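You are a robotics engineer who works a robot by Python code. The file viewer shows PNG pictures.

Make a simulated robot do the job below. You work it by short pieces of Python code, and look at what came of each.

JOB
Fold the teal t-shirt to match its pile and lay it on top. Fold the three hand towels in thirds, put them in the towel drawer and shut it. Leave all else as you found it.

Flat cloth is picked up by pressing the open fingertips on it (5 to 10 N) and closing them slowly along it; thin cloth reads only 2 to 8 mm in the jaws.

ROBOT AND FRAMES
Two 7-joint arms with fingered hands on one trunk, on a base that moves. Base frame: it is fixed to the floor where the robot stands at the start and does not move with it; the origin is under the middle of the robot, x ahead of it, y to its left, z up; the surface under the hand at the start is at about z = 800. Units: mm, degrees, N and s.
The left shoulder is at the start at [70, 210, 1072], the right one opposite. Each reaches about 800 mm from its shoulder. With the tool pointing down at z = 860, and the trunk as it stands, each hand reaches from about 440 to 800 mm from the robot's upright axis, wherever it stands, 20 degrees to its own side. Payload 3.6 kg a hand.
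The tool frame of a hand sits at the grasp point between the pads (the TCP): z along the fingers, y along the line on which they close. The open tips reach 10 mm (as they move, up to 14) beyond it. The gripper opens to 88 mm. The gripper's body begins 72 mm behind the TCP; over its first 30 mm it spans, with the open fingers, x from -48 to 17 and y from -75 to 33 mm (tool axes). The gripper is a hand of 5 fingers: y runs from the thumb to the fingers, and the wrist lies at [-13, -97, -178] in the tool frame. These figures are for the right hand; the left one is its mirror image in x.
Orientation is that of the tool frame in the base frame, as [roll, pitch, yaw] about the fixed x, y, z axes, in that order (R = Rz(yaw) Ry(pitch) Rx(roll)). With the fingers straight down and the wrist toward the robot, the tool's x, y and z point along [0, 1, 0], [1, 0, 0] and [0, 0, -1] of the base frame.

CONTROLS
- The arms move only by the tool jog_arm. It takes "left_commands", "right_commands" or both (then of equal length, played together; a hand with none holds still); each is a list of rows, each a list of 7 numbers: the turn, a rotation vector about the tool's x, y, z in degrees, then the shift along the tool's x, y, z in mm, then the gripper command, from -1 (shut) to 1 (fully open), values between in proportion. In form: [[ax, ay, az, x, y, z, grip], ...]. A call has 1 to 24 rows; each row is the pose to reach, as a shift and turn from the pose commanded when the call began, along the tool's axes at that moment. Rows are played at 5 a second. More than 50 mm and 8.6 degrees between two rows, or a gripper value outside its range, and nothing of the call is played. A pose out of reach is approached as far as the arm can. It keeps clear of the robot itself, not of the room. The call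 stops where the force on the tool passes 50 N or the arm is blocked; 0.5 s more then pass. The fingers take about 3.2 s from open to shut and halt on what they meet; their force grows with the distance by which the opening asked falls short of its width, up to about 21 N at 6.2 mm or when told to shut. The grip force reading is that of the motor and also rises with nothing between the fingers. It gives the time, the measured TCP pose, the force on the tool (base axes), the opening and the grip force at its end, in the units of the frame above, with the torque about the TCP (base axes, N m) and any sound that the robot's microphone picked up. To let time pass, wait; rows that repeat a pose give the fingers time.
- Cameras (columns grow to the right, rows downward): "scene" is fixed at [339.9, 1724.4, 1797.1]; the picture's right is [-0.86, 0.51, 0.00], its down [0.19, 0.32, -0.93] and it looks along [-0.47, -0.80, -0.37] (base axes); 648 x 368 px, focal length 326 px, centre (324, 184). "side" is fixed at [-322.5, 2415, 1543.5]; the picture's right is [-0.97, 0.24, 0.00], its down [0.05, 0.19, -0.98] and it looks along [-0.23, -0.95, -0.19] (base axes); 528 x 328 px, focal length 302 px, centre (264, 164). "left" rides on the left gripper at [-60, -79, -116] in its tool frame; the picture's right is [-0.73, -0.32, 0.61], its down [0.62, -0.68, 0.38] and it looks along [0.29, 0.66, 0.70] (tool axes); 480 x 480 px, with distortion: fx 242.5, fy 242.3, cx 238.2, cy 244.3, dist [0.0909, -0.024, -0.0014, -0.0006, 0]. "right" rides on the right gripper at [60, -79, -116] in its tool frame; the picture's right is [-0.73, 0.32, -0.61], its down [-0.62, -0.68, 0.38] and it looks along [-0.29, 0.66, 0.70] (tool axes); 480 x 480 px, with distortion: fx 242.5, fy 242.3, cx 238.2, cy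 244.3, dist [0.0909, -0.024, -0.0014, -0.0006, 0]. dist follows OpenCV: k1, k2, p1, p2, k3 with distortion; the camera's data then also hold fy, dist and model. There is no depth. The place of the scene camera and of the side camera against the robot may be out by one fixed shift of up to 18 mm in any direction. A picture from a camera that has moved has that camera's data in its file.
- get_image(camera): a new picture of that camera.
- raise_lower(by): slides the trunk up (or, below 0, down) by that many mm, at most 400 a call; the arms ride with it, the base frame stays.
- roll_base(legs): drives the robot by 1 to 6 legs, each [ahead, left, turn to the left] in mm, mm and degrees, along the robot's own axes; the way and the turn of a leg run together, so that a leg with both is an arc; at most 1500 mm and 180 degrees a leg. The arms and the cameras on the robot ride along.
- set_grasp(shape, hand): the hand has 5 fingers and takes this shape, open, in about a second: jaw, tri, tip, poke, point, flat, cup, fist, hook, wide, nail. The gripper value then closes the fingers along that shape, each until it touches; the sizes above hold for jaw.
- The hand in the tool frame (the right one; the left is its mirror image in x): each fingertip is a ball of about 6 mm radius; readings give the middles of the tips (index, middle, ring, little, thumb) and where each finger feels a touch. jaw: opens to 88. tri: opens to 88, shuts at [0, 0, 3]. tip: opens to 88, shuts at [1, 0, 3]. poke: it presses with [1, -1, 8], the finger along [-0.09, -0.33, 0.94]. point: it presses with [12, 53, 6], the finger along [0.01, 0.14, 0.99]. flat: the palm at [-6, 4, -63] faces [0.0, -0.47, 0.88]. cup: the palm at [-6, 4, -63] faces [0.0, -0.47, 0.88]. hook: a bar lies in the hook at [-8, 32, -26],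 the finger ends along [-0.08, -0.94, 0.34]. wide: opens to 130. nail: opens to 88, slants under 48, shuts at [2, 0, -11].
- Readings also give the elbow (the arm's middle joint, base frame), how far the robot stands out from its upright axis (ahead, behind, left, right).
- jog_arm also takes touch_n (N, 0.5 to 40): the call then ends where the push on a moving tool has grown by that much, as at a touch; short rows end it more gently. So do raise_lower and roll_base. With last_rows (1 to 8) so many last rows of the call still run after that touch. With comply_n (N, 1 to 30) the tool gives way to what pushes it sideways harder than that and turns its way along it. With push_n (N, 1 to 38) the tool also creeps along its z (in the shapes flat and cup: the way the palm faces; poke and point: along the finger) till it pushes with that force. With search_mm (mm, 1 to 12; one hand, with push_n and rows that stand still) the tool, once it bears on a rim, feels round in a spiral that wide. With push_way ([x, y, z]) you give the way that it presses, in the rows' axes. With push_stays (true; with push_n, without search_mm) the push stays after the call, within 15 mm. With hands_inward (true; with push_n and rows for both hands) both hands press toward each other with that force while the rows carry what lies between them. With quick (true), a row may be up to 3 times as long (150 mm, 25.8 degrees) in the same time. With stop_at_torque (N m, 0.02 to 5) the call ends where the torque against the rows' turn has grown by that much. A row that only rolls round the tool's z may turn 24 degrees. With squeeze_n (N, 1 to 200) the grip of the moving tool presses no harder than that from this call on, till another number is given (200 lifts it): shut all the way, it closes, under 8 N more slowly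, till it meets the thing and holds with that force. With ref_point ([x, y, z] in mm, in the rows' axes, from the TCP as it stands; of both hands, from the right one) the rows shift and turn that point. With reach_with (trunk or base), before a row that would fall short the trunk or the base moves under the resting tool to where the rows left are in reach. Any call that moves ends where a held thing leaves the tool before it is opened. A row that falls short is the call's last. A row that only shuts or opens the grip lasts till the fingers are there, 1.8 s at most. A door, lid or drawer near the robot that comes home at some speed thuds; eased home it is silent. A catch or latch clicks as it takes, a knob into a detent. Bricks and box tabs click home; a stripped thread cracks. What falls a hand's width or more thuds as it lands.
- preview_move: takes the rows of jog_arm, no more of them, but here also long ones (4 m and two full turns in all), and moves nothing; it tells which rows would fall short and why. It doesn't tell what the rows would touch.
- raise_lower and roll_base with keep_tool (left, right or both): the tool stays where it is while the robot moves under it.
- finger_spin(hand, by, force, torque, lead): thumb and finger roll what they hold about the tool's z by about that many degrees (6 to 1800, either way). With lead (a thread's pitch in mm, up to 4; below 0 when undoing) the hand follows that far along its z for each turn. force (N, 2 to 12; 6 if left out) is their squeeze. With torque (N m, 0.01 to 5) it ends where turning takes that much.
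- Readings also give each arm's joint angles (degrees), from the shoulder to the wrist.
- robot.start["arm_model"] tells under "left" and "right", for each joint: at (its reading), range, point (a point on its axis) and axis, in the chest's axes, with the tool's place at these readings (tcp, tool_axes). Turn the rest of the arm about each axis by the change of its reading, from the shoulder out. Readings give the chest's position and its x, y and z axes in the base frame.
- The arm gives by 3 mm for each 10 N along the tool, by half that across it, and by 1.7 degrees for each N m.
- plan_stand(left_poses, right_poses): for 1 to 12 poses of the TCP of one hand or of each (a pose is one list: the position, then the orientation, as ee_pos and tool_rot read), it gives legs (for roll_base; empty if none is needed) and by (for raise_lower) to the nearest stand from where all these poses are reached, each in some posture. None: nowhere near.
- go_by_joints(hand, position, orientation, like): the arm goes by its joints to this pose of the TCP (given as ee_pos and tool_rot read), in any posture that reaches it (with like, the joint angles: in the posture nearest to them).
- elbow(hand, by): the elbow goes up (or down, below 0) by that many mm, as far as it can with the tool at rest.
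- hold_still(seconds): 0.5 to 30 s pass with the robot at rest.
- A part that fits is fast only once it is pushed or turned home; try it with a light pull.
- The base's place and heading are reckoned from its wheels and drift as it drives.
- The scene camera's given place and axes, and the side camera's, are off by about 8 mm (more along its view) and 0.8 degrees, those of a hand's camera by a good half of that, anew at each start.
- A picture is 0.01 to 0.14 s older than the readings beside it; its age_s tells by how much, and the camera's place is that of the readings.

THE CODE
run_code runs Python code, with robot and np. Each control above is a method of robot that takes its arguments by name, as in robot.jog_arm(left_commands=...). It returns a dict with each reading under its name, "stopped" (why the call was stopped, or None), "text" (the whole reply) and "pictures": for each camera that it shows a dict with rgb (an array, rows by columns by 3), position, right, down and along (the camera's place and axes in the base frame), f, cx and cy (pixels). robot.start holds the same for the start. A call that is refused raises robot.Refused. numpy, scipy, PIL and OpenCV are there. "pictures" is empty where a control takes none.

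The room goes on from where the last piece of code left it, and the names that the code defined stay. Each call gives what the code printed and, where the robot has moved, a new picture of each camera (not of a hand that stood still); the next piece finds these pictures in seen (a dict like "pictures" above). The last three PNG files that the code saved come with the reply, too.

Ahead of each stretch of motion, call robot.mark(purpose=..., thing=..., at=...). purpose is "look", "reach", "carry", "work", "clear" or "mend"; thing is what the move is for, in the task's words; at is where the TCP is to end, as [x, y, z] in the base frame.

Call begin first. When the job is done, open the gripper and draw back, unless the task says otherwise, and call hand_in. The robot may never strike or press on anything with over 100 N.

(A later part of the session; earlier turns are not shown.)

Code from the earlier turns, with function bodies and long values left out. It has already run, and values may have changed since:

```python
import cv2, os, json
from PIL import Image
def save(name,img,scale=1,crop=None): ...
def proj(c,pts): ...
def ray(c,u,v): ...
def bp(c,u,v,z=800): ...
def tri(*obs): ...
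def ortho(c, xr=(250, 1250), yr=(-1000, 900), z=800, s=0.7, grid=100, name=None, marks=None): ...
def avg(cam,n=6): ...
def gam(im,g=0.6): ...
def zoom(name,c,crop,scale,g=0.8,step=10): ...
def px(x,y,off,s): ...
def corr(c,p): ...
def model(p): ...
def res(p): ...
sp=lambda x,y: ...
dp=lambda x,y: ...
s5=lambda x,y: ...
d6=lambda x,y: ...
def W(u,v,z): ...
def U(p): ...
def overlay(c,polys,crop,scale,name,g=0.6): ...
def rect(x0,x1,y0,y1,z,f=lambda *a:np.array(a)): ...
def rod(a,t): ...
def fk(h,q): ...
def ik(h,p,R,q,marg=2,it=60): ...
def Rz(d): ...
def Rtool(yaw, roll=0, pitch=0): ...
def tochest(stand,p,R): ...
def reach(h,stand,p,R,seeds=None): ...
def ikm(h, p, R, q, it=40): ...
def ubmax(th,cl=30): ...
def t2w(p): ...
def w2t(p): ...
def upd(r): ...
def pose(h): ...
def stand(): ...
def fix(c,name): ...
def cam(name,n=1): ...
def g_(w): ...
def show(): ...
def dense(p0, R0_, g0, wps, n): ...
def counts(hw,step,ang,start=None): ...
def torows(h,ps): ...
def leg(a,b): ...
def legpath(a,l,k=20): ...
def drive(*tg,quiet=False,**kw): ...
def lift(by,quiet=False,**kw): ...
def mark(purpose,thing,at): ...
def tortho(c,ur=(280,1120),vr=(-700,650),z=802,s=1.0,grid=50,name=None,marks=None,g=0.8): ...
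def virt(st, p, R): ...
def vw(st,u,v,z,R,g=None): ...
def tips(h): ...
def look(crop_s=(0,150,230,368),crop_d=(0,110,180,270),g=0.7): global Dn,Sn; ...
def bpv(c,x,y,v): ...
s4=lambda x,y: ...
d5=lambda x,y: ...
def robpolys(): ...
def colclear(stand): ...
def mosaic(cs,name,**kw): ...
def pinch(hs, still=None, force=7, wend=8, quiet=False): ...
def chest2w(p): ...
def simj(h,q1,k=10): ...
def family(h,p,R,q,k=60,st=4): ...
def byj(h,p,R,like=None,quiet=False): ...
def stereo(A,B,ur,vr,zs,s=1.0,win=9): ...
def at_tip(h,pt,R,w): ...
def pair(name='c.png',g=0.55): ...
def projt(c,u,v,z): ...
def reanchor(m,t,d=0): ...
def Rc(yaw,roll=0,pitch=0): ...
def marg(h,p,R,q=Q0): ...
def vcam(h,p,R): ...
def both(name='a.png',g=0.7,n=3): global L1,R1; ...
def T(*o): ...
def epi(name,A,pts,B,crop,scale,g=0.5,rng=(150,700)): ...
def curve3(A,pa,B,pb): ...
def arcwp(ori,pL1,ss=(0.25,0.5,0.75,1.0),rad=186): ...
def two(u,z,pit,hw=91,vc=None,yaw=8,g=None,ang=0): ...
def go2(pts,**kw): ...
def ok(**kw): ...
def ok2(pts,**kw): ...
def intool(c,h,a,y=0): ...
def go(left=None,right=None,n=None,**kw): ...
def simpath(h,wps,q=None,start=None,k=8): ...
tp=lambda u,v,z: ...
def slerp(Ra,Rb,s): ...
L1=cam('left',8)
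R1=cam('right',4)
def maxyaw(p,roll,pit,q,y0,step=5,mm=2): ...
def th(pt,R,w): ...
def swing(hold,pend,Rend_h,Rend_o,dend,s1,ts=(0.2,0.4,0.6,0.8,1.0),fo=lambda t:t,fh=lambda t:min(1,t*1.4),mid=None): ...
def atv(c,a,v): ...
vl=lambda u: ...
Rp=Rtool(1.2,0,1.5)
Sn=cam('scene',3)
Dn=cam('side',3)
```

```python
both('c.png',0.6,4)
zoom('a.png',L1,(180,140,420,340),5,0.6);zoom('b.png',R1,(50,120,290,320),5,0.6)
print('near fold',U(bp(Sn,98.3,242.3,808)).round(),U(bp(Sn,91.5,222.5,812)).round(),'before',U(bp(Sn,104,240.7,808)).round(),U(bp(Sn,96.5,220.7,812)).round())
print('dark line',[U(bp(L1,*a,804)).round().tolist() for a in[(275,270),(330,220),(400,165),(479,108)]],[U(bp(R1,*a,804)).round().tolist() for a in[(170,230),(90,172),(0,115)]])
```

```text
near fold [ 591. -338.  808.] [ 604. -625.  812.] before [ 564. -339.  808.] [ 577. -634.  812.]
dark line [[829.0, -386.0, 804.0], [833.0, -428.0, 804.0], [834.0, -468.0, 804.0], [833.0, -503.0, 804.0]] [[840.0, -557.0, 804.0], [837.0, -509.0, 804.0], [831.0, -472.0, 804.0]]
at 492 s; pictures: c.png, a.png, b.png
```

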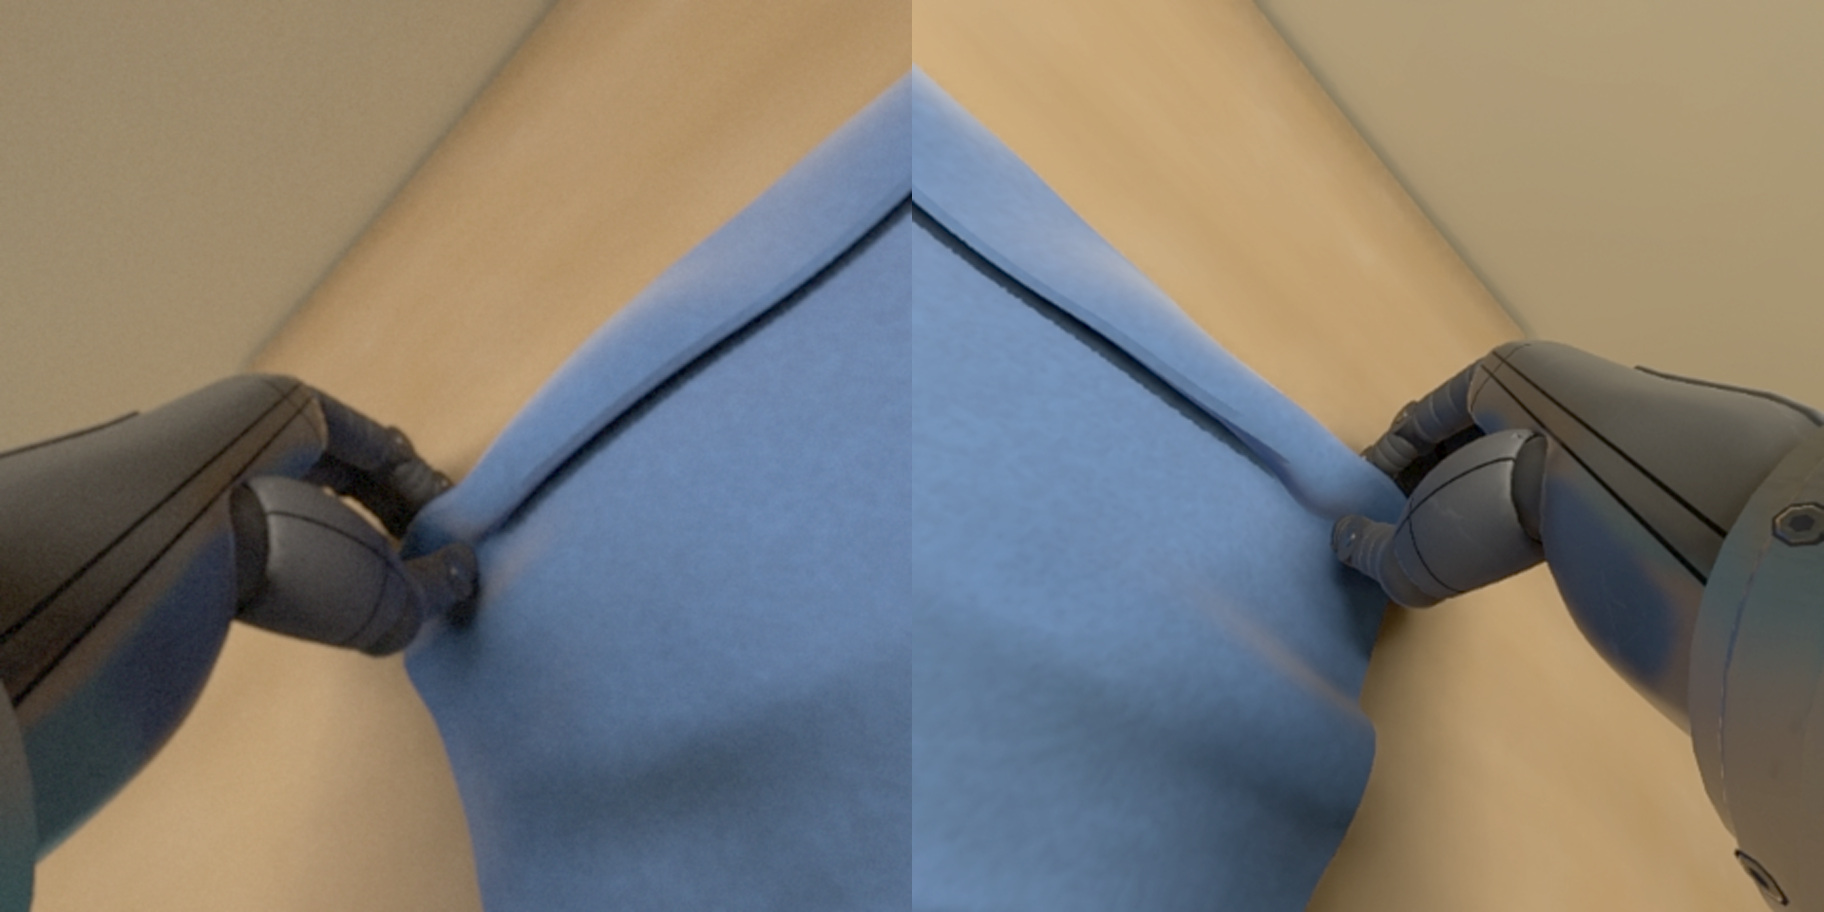

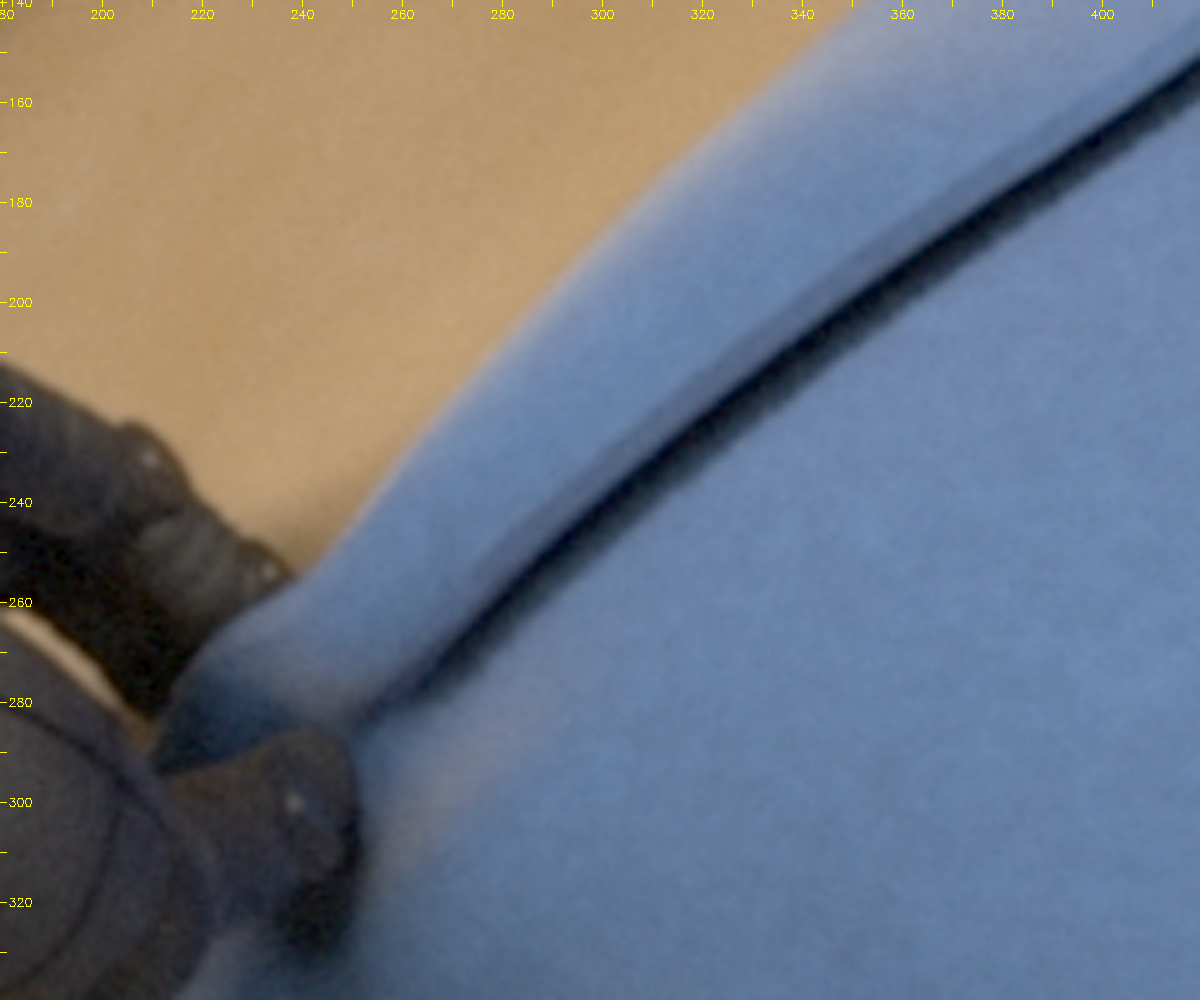

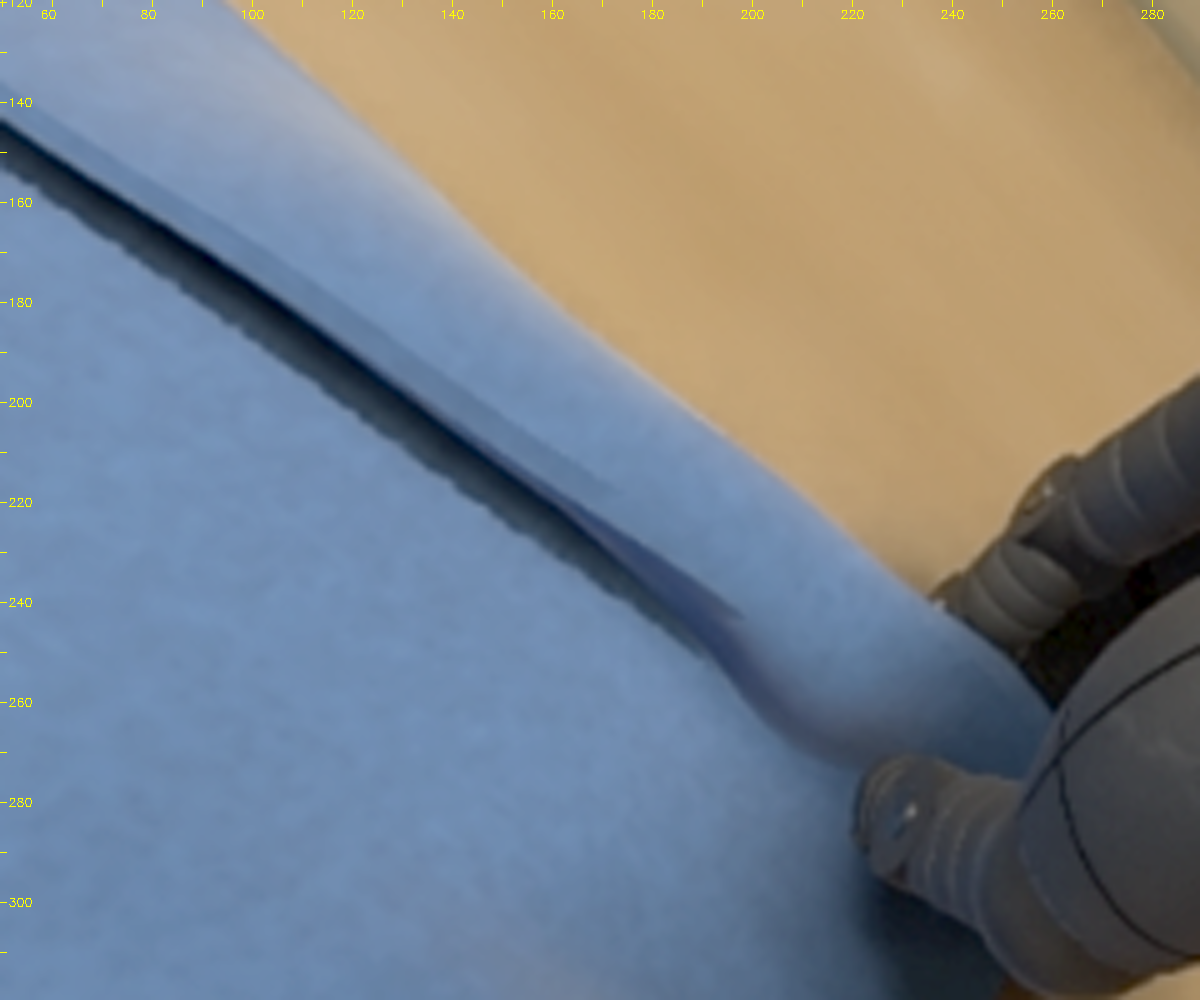

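```python
wp={}
for h in('left','right'):
    p,R=pose(h);u=U(p)
    wp[h]=[(W(u[0],u[1],820),Rp,None),(W(u[0]-2,u[1],820),Rp,g_(16)),(W(u[0]-18,u[1],820),Rp,g_(48))]
mark('mend','blue hand towel',wp['left'][-1][0])
go(**wp,n=[2,1,6])
both('c.png',0.6,2);Dn=cam('side',2);zoom('b.png',Dn,(25,170,105,215),16,0.8)
for h in('left','right'):print([U(t).round().tolist() for t in tips(h)])
```

```text
t 495.4 stopped None stand [ 126.4 -488.6    0.2 1174.7]
left [ 808.4 -360.1  816. ] yaw 1 z [-0.04, -0.0, -1.0] F [-0.3 -0.2  0.4] w 45.8 gf 0.1 q [86, 17, -121, 58, 68, -38, 64]
right [ 816.2 -604.4  814.8] yaw 2 z [-0.03, -0.0, -1.0] F [ 0.3 -0.2  0.3] w 47.2 gf 0.0 q [84, 14, -120, 53, 72, -36, 58]
[[838.0, -364.0, 811.0], [838.0, -351.0, 811.0], [839.0, -336.0, 814.0], [841.0, -324.0, 825.0], [778.0, -360.0, 816.0]]
[[845.0, -599.0, 811.0], [846.0, -613.0, 811.0], [846.0, -627.0, 813.0], [849.0, -639.0, 824.0], [786.0, -605.0, 814.0]]
at 496 s; pictures: scene, right, left, side, c.png, b.png
```

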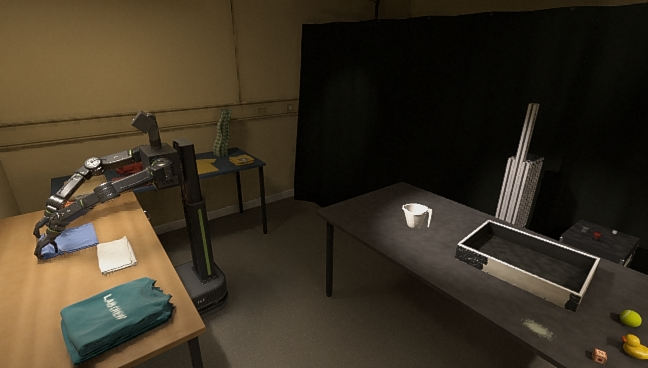

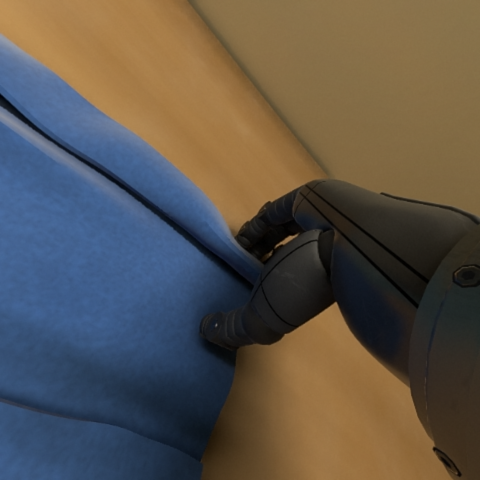

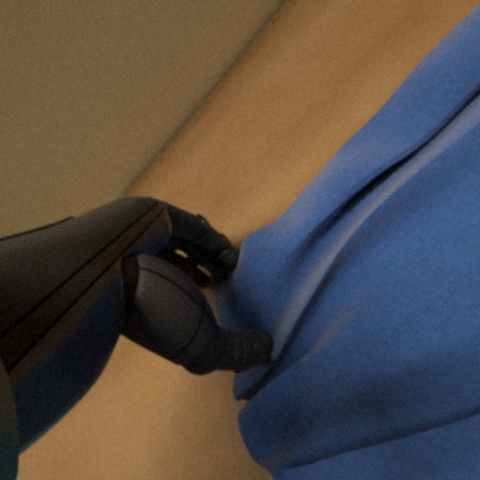

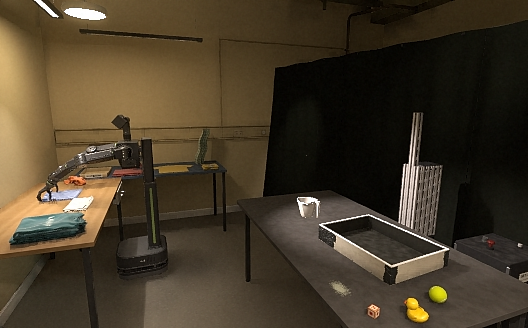

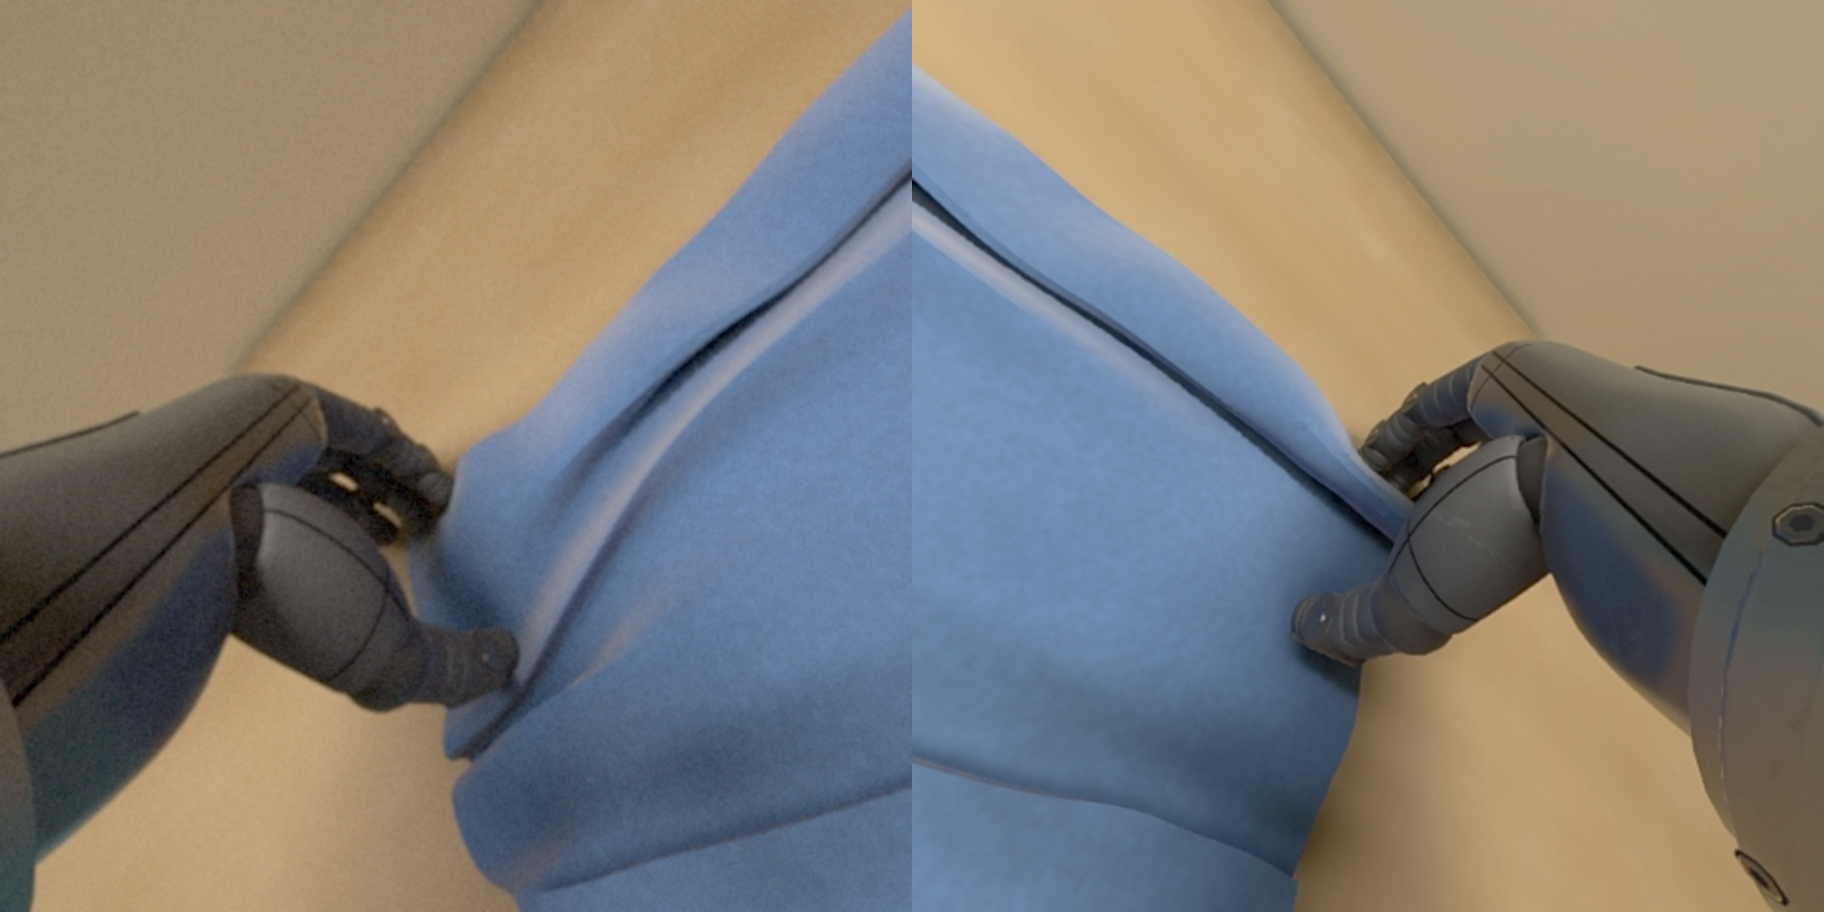

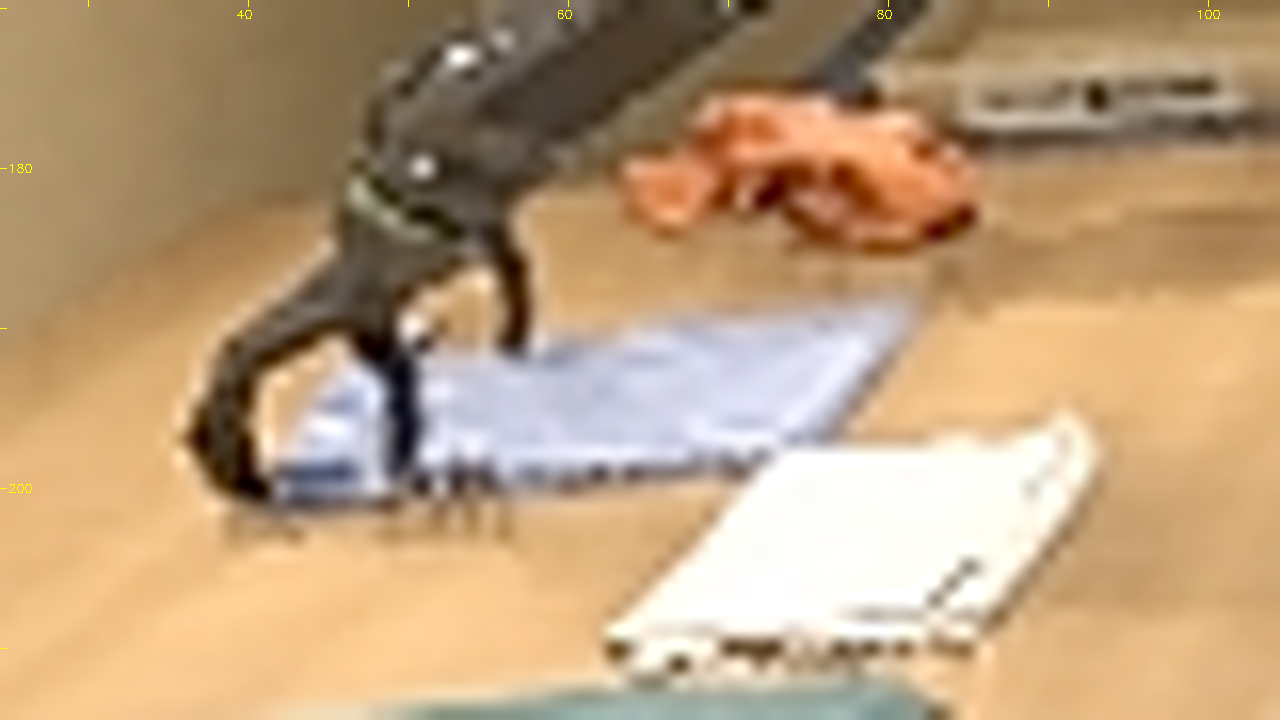

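```python
both('c.png',0.6,5)
def enh(name,c,crop,scale):
    im=c['rgb'].astype(float)[...,2]+c['rgb'].astype(float)[...,1]
    lo=cv2.GaussianBlur(im,(0,0),14);e=np.clip(128+260*(np.log(cv2.GaussianBlur(im,(0,0),0.7)+4)-np.log(lo+4)),0,255).astype(np.uint8)
    c2=dict(c);c2['rgb']=np.dstack([e]*3);zoom(name,c2,crop,scale,1.0)
zoom('a.png',L1,(190,60,480,480),3,0.7);zoom('b.png',R1,(0,60,290,480),3,0.7)
enh('d.png',L1,(190,60,480,480),3);enh('e.png',R1,(0,60,290,480),3)
Image.fromarray(np.hstack([np.array(Image.open('a.png')),np.array(Image.open('b.png'))])).save('a.png')
Image.fromarray(np.hstack([np.array(Image.open('d.png')),np.array(Image.open('e.png'))])).save('b.png')
Sn=cam('scene',3);zoom('c.png',Sn,(20,210,140,280),11,0.8)
```

```text
at 496 s; pictures: a.png, b.png, c.png
```

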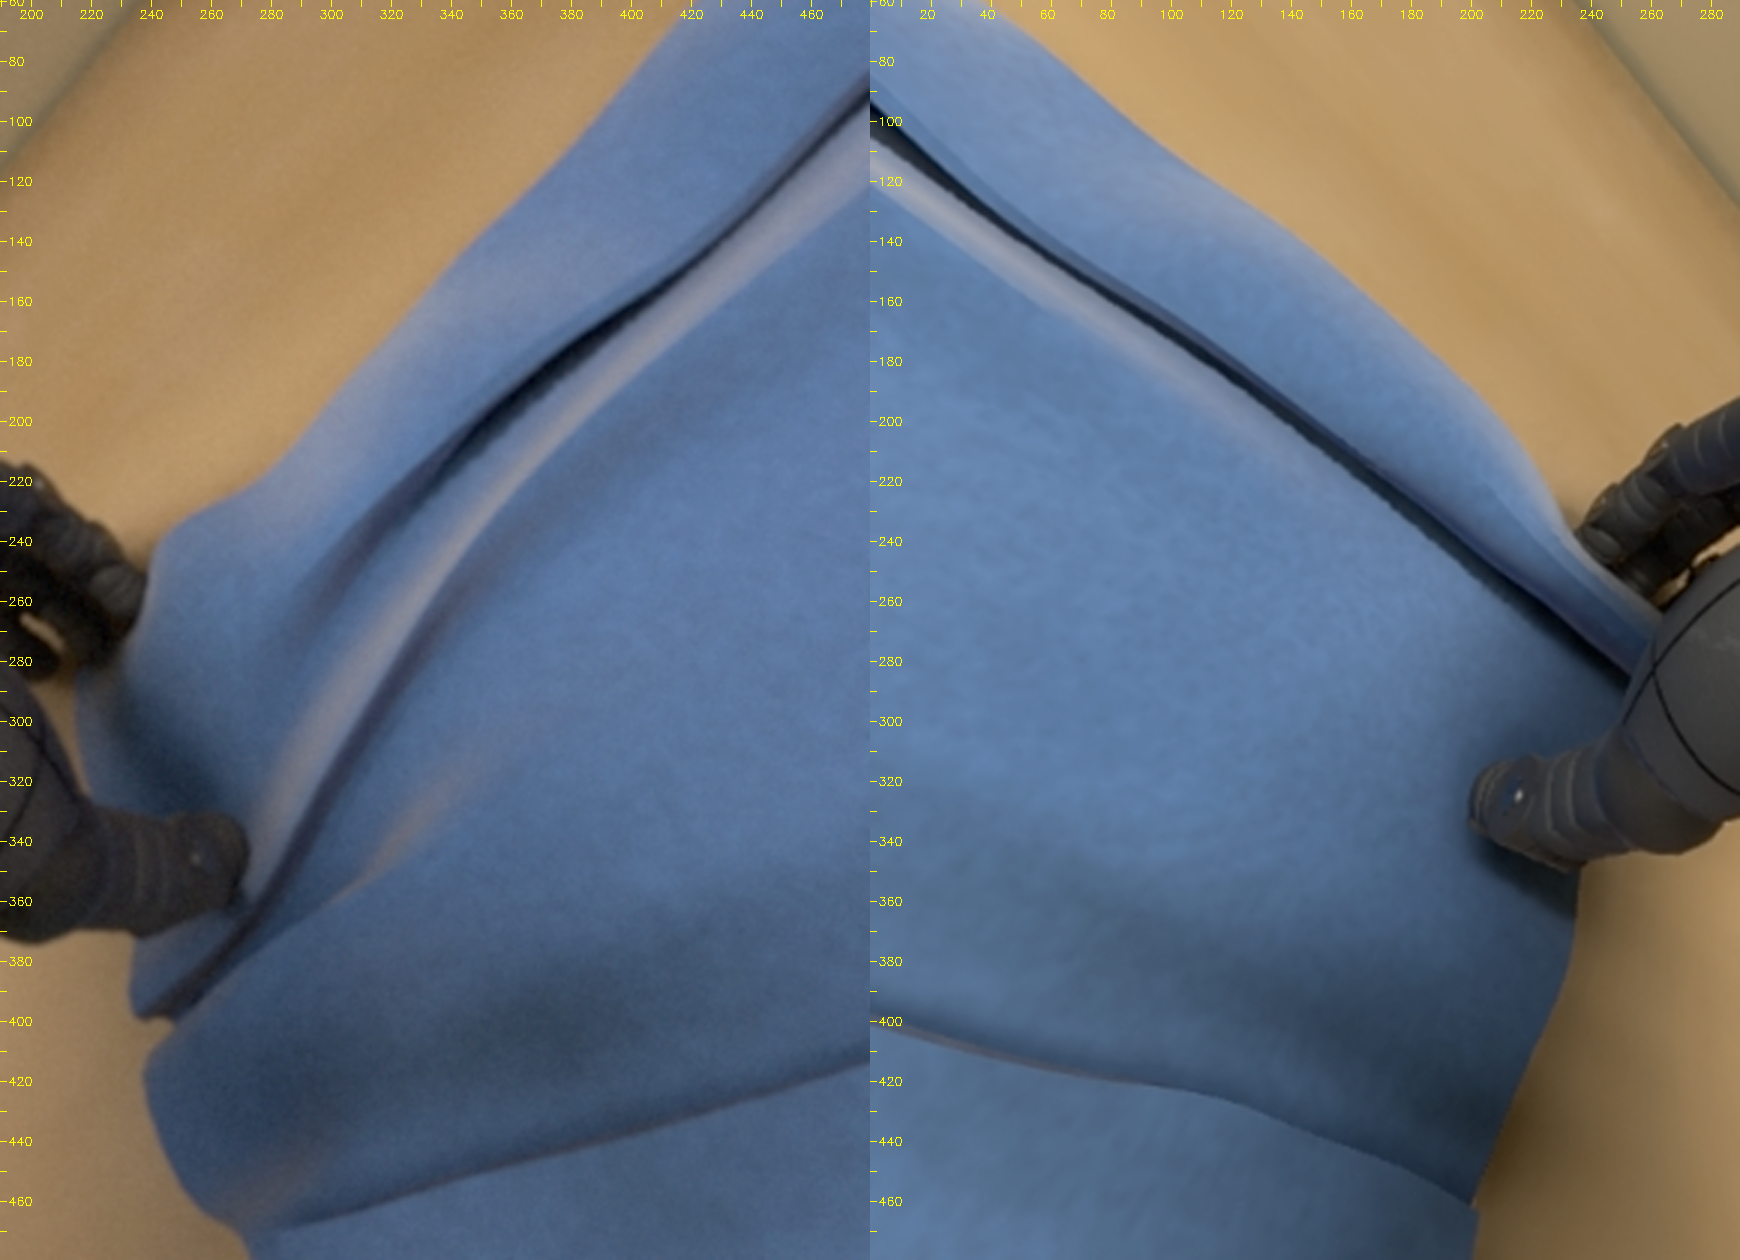

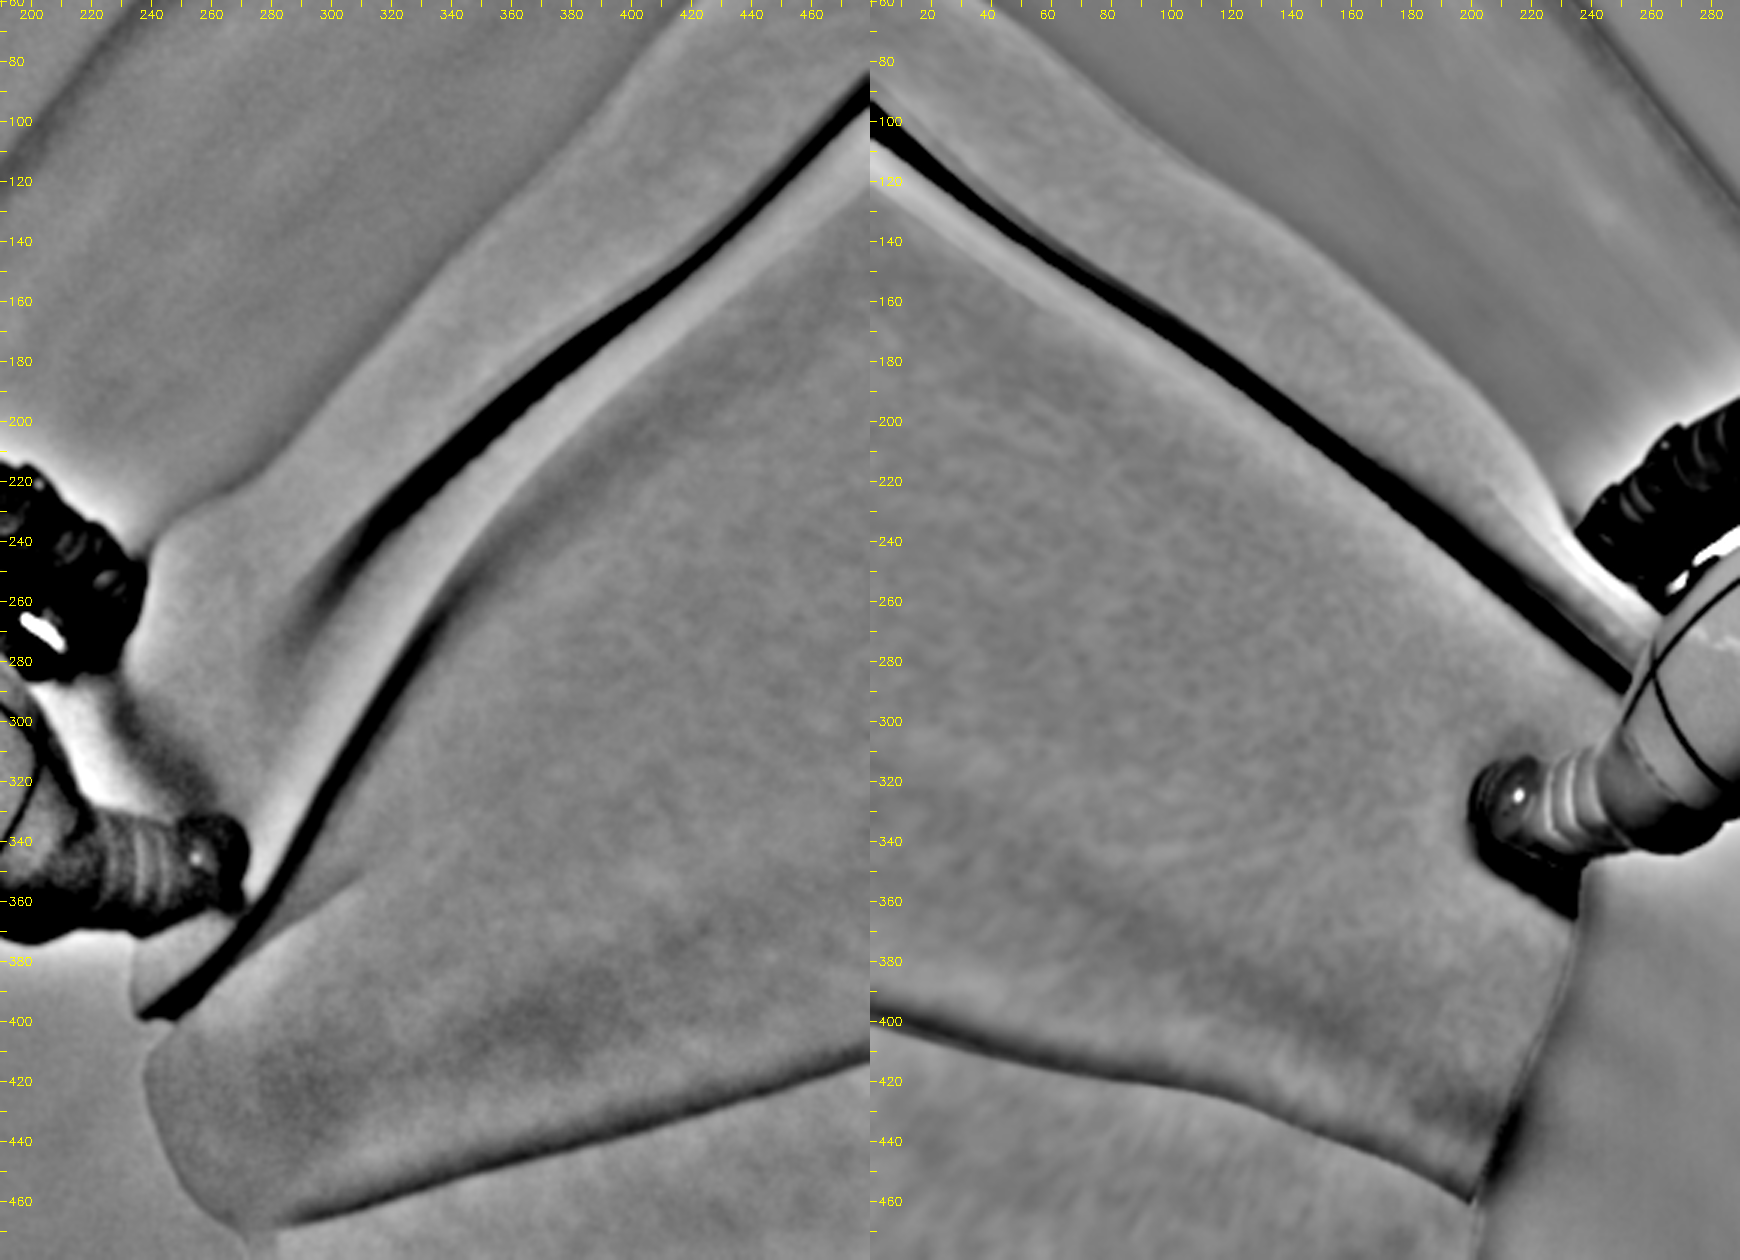

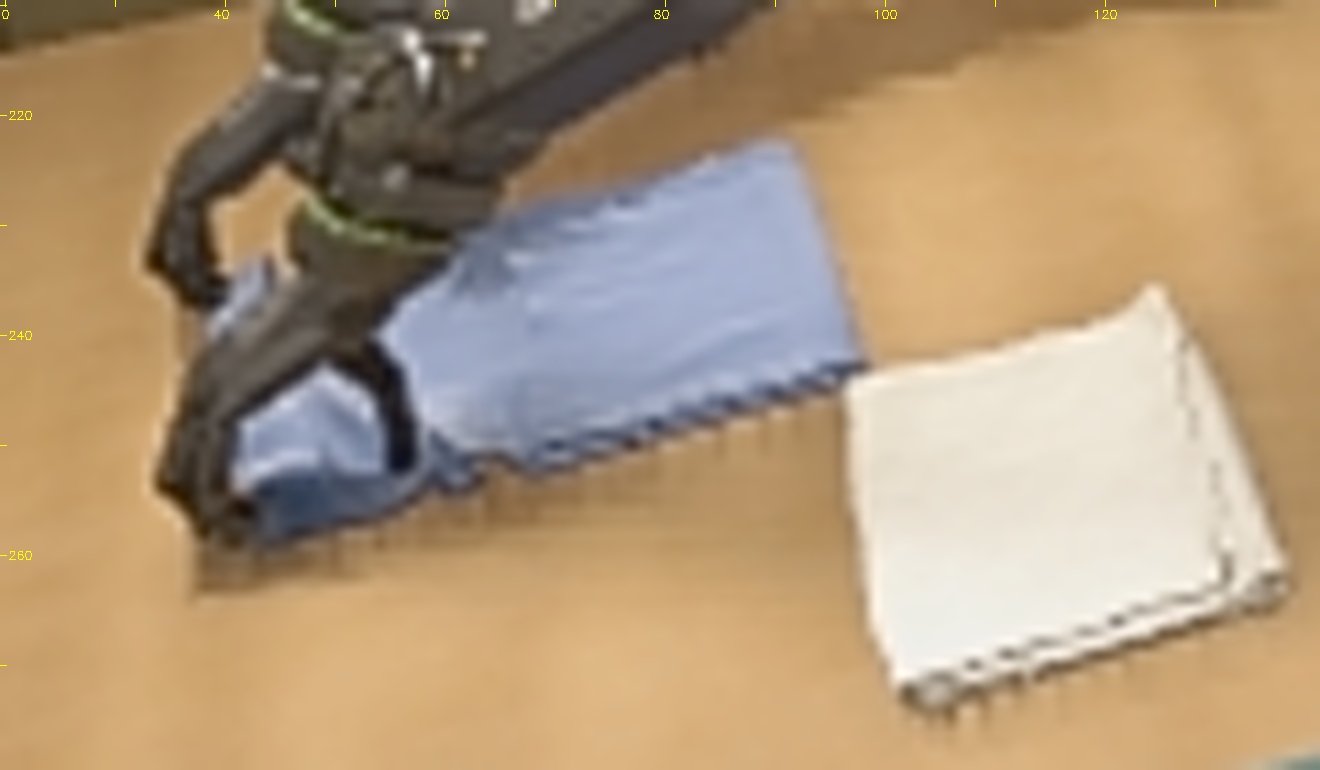

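```python
print([U(bp(L1,*a,804)).round().tolist() for a in[(215,287),(216,300),(232,270),(238,255),(243,237),(280,215),(340,147),(415,65)]])
print([U(bp(L1,*a,812)).round().tolist() for a in[(234,397),(238,415),(265,468),(285,468),(479,412)]])
print([U(bp(R1,*a,808)).round().tolist() for a in[(0,398),(200,460),(236,360),(250,290)]])
```

```text
[[834.0, -337.0, 804.0], [824.0, -334.0, 804.0], [836.0, -355.0, 804.0], [843.0, -365.0, 804.0], [853.0, -375.0, 804.0], [847.0, -406.0, 804.0], [858.0, -460.0, 804.0], [868.0, -515.0, 804.0]]
[[764.0, -332.0, 812.0], [757.0, -331.0, 812.0], [735.0, -337.0, 812.0], [732.0, -347.0, 812.0], [726.0, -421.0, 812.0]]
[[730.0, -551.0, 808.0], [739.0, -631.0, 808.0], [783.0, -631.0, 808.0], [826.0, -623.0, 808.0]]
at 496 s; pictures: none, as the robot has not moved
```

```python
mark('mend','blue hand towel',W(826,-360,810))
uR=U(pose('right')[0]);uL=U(pose('left')[0])
go(right=[(W(uR[0]+12,uR[1],815),Rp,g_(24)),(W(uR[0]+17,uR[1],811),Rp,g_(14)),(W(uR[0]+18,uR[1],810),Rp,-1),(None,None,-1)],
   left=[(W(uL[0]+6,uL[1],816),Rp,None),(W(uL[0]+6,uL[1],814),Rp,None),(None,None,None),(None,None,None)],n=[5,2,1,2])
pinch(['left'],still={'left':0.6},force=8)
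both('c.png',0.6,2);Sn=cam('scene',3);zoom('a.png',Sn,(20,210,140,280),11,0.8)
```

```text
t 498.0 stopped None stand [ 126.4 -488.6    0.2 1174.7]
left [ 814.5 -360.4  814. ] yaw 1 z [-0.02, 0.01, -1.0] F [-0.5  0.1  0.2] w 46.0 gf 0.1 q [85, 16, -121, 56, 68, -37, 64]
right [ 834.8 -604.5  810.5] yaw 1 z [-0.03, -0.0, -1.0] F [-0.  -0.4  0.9] w 10.6 gf 21.0 q [81, 10, -117, 41, 78, -36, 48]
pressed {'left': ([814.6, -360.6, 811.4], 7.7)}
t 502.4 stopped None stand [ 126.4 -488.6    0.2 1174.8]
left [ 826.3 -360.2  809.3] yaw 1 z [-0.02, 0.01, -1.0] F [-1.8  1.3  8.7] w 10.4 gf 21.4 q [82, 14, -119, 48, 71, -36, 58]
right [ 833.7 -604.5  811.2] yaw 1 z [-0.03, -0.0, -1.0] F [ 0.6 -0.5  1.9] w 4.0 gf 20.9 q [81, 10, -117, 41, 78, -36, 48]
at 502 s; pictures: scene, right, left, side, c.png, a.png
```

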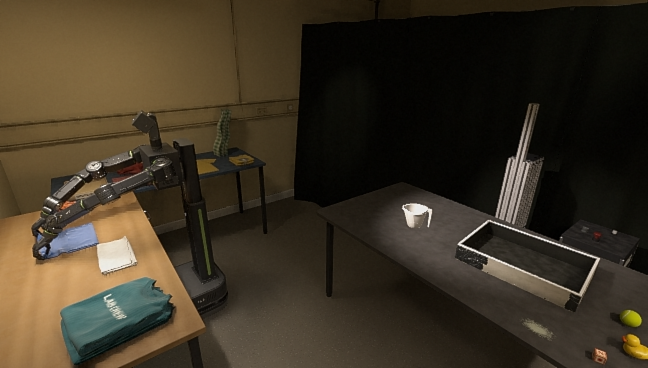

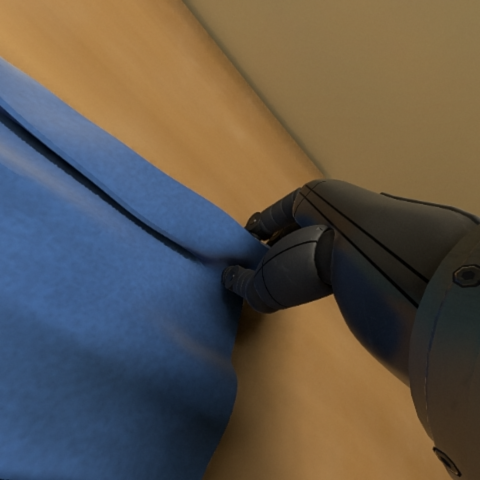

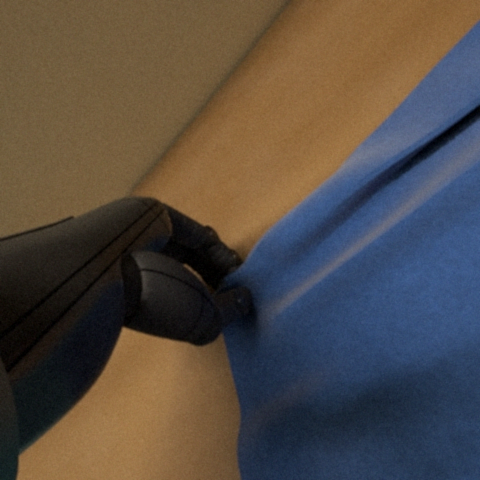

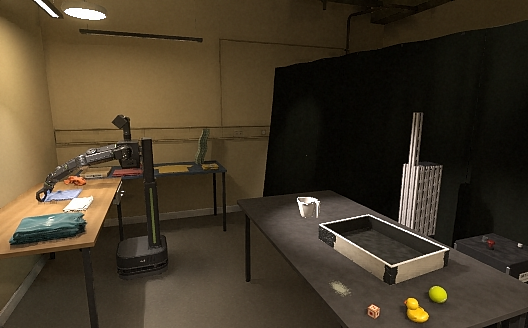

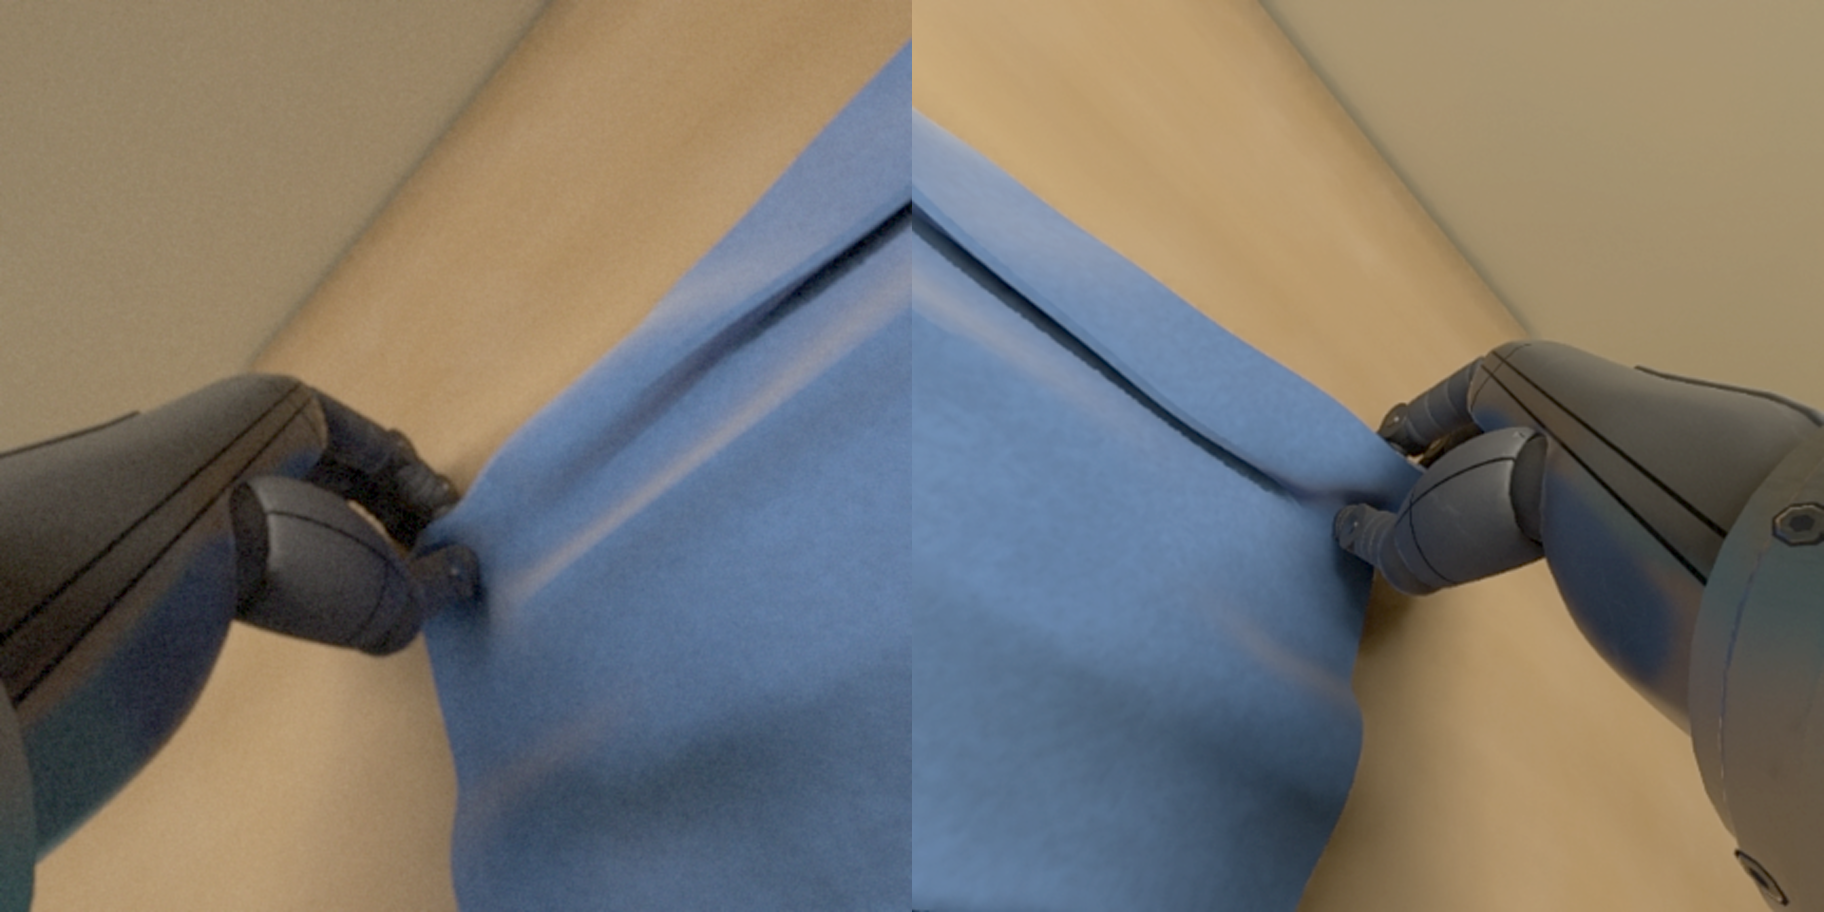

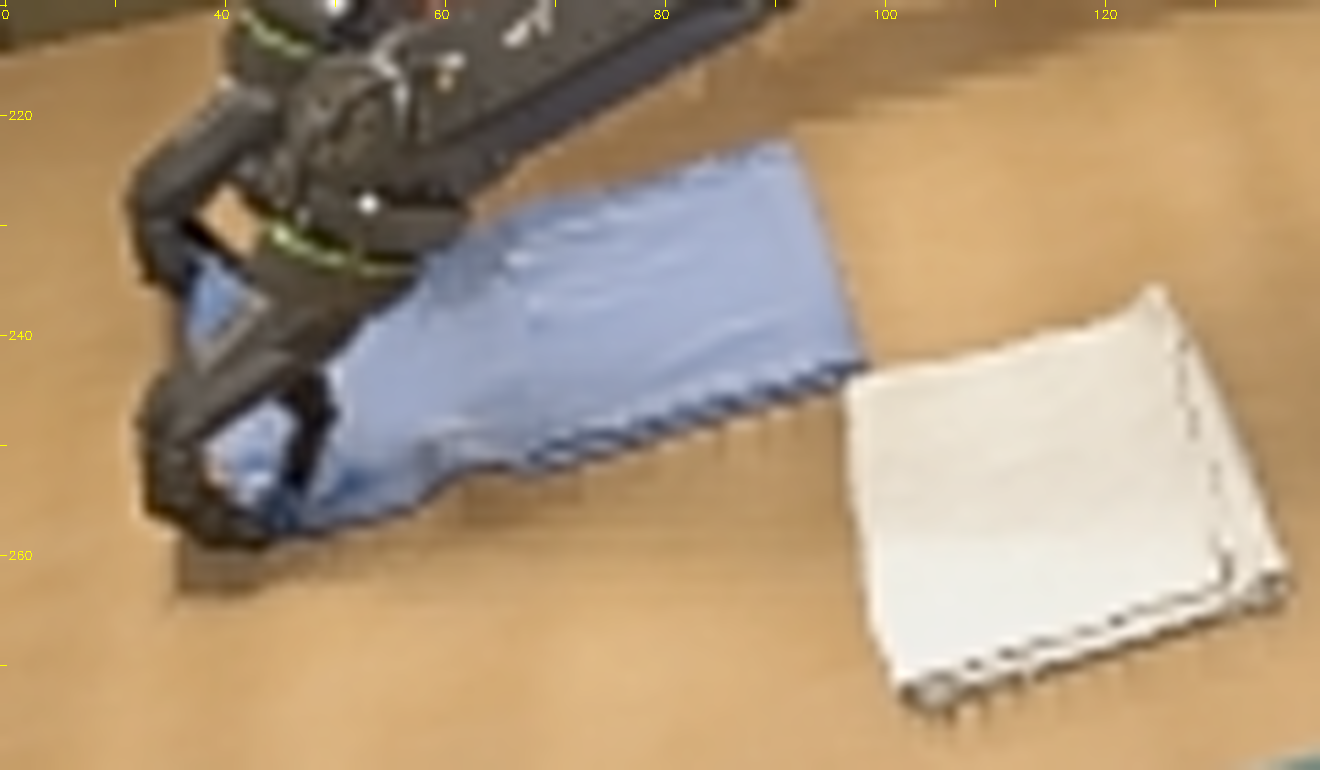

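```python
f2=[two(u,z,p,122,-482.3,0,None,1.9) for u,z,p in[(828,832,1),(812,863,-2),(778,892,-6)]]
mark('work','blue hand towel',f2[-1][0][0])
go2(f2,n=[2,2,3])
both('c.png',0.6,2);Sn=cam('scene',3);zoom('a.png',Sn,(20,200,140,280),11,0.8)
Dn=cam('side',2);zoom('b.png',Dn,(25,170,105,215),16,0.8)
```

```text
t 504.5 stopped None stand [ 126.4 -488.6    0.2 1175.8]
left [ 774.8 -360.   888.9] yaw 2 z [0.1, 0.0, -0.99] F [ 0.5 -0.2 -0.6] w 9.0 gf 21.6 q [96, 28, -121, 85, 48, -47, 86]
right [ 782.2 -604.4  890.8] yaw 2 z [0.1, 0.01, -0.99] F [-0.1  0.  -0.2] w 3.2 gf 20.7 q [96, 26, -122, 82, 50, -43, 83]
at 507 s; pictures: scene, right, left, side, c.png, a.png, b.png
```

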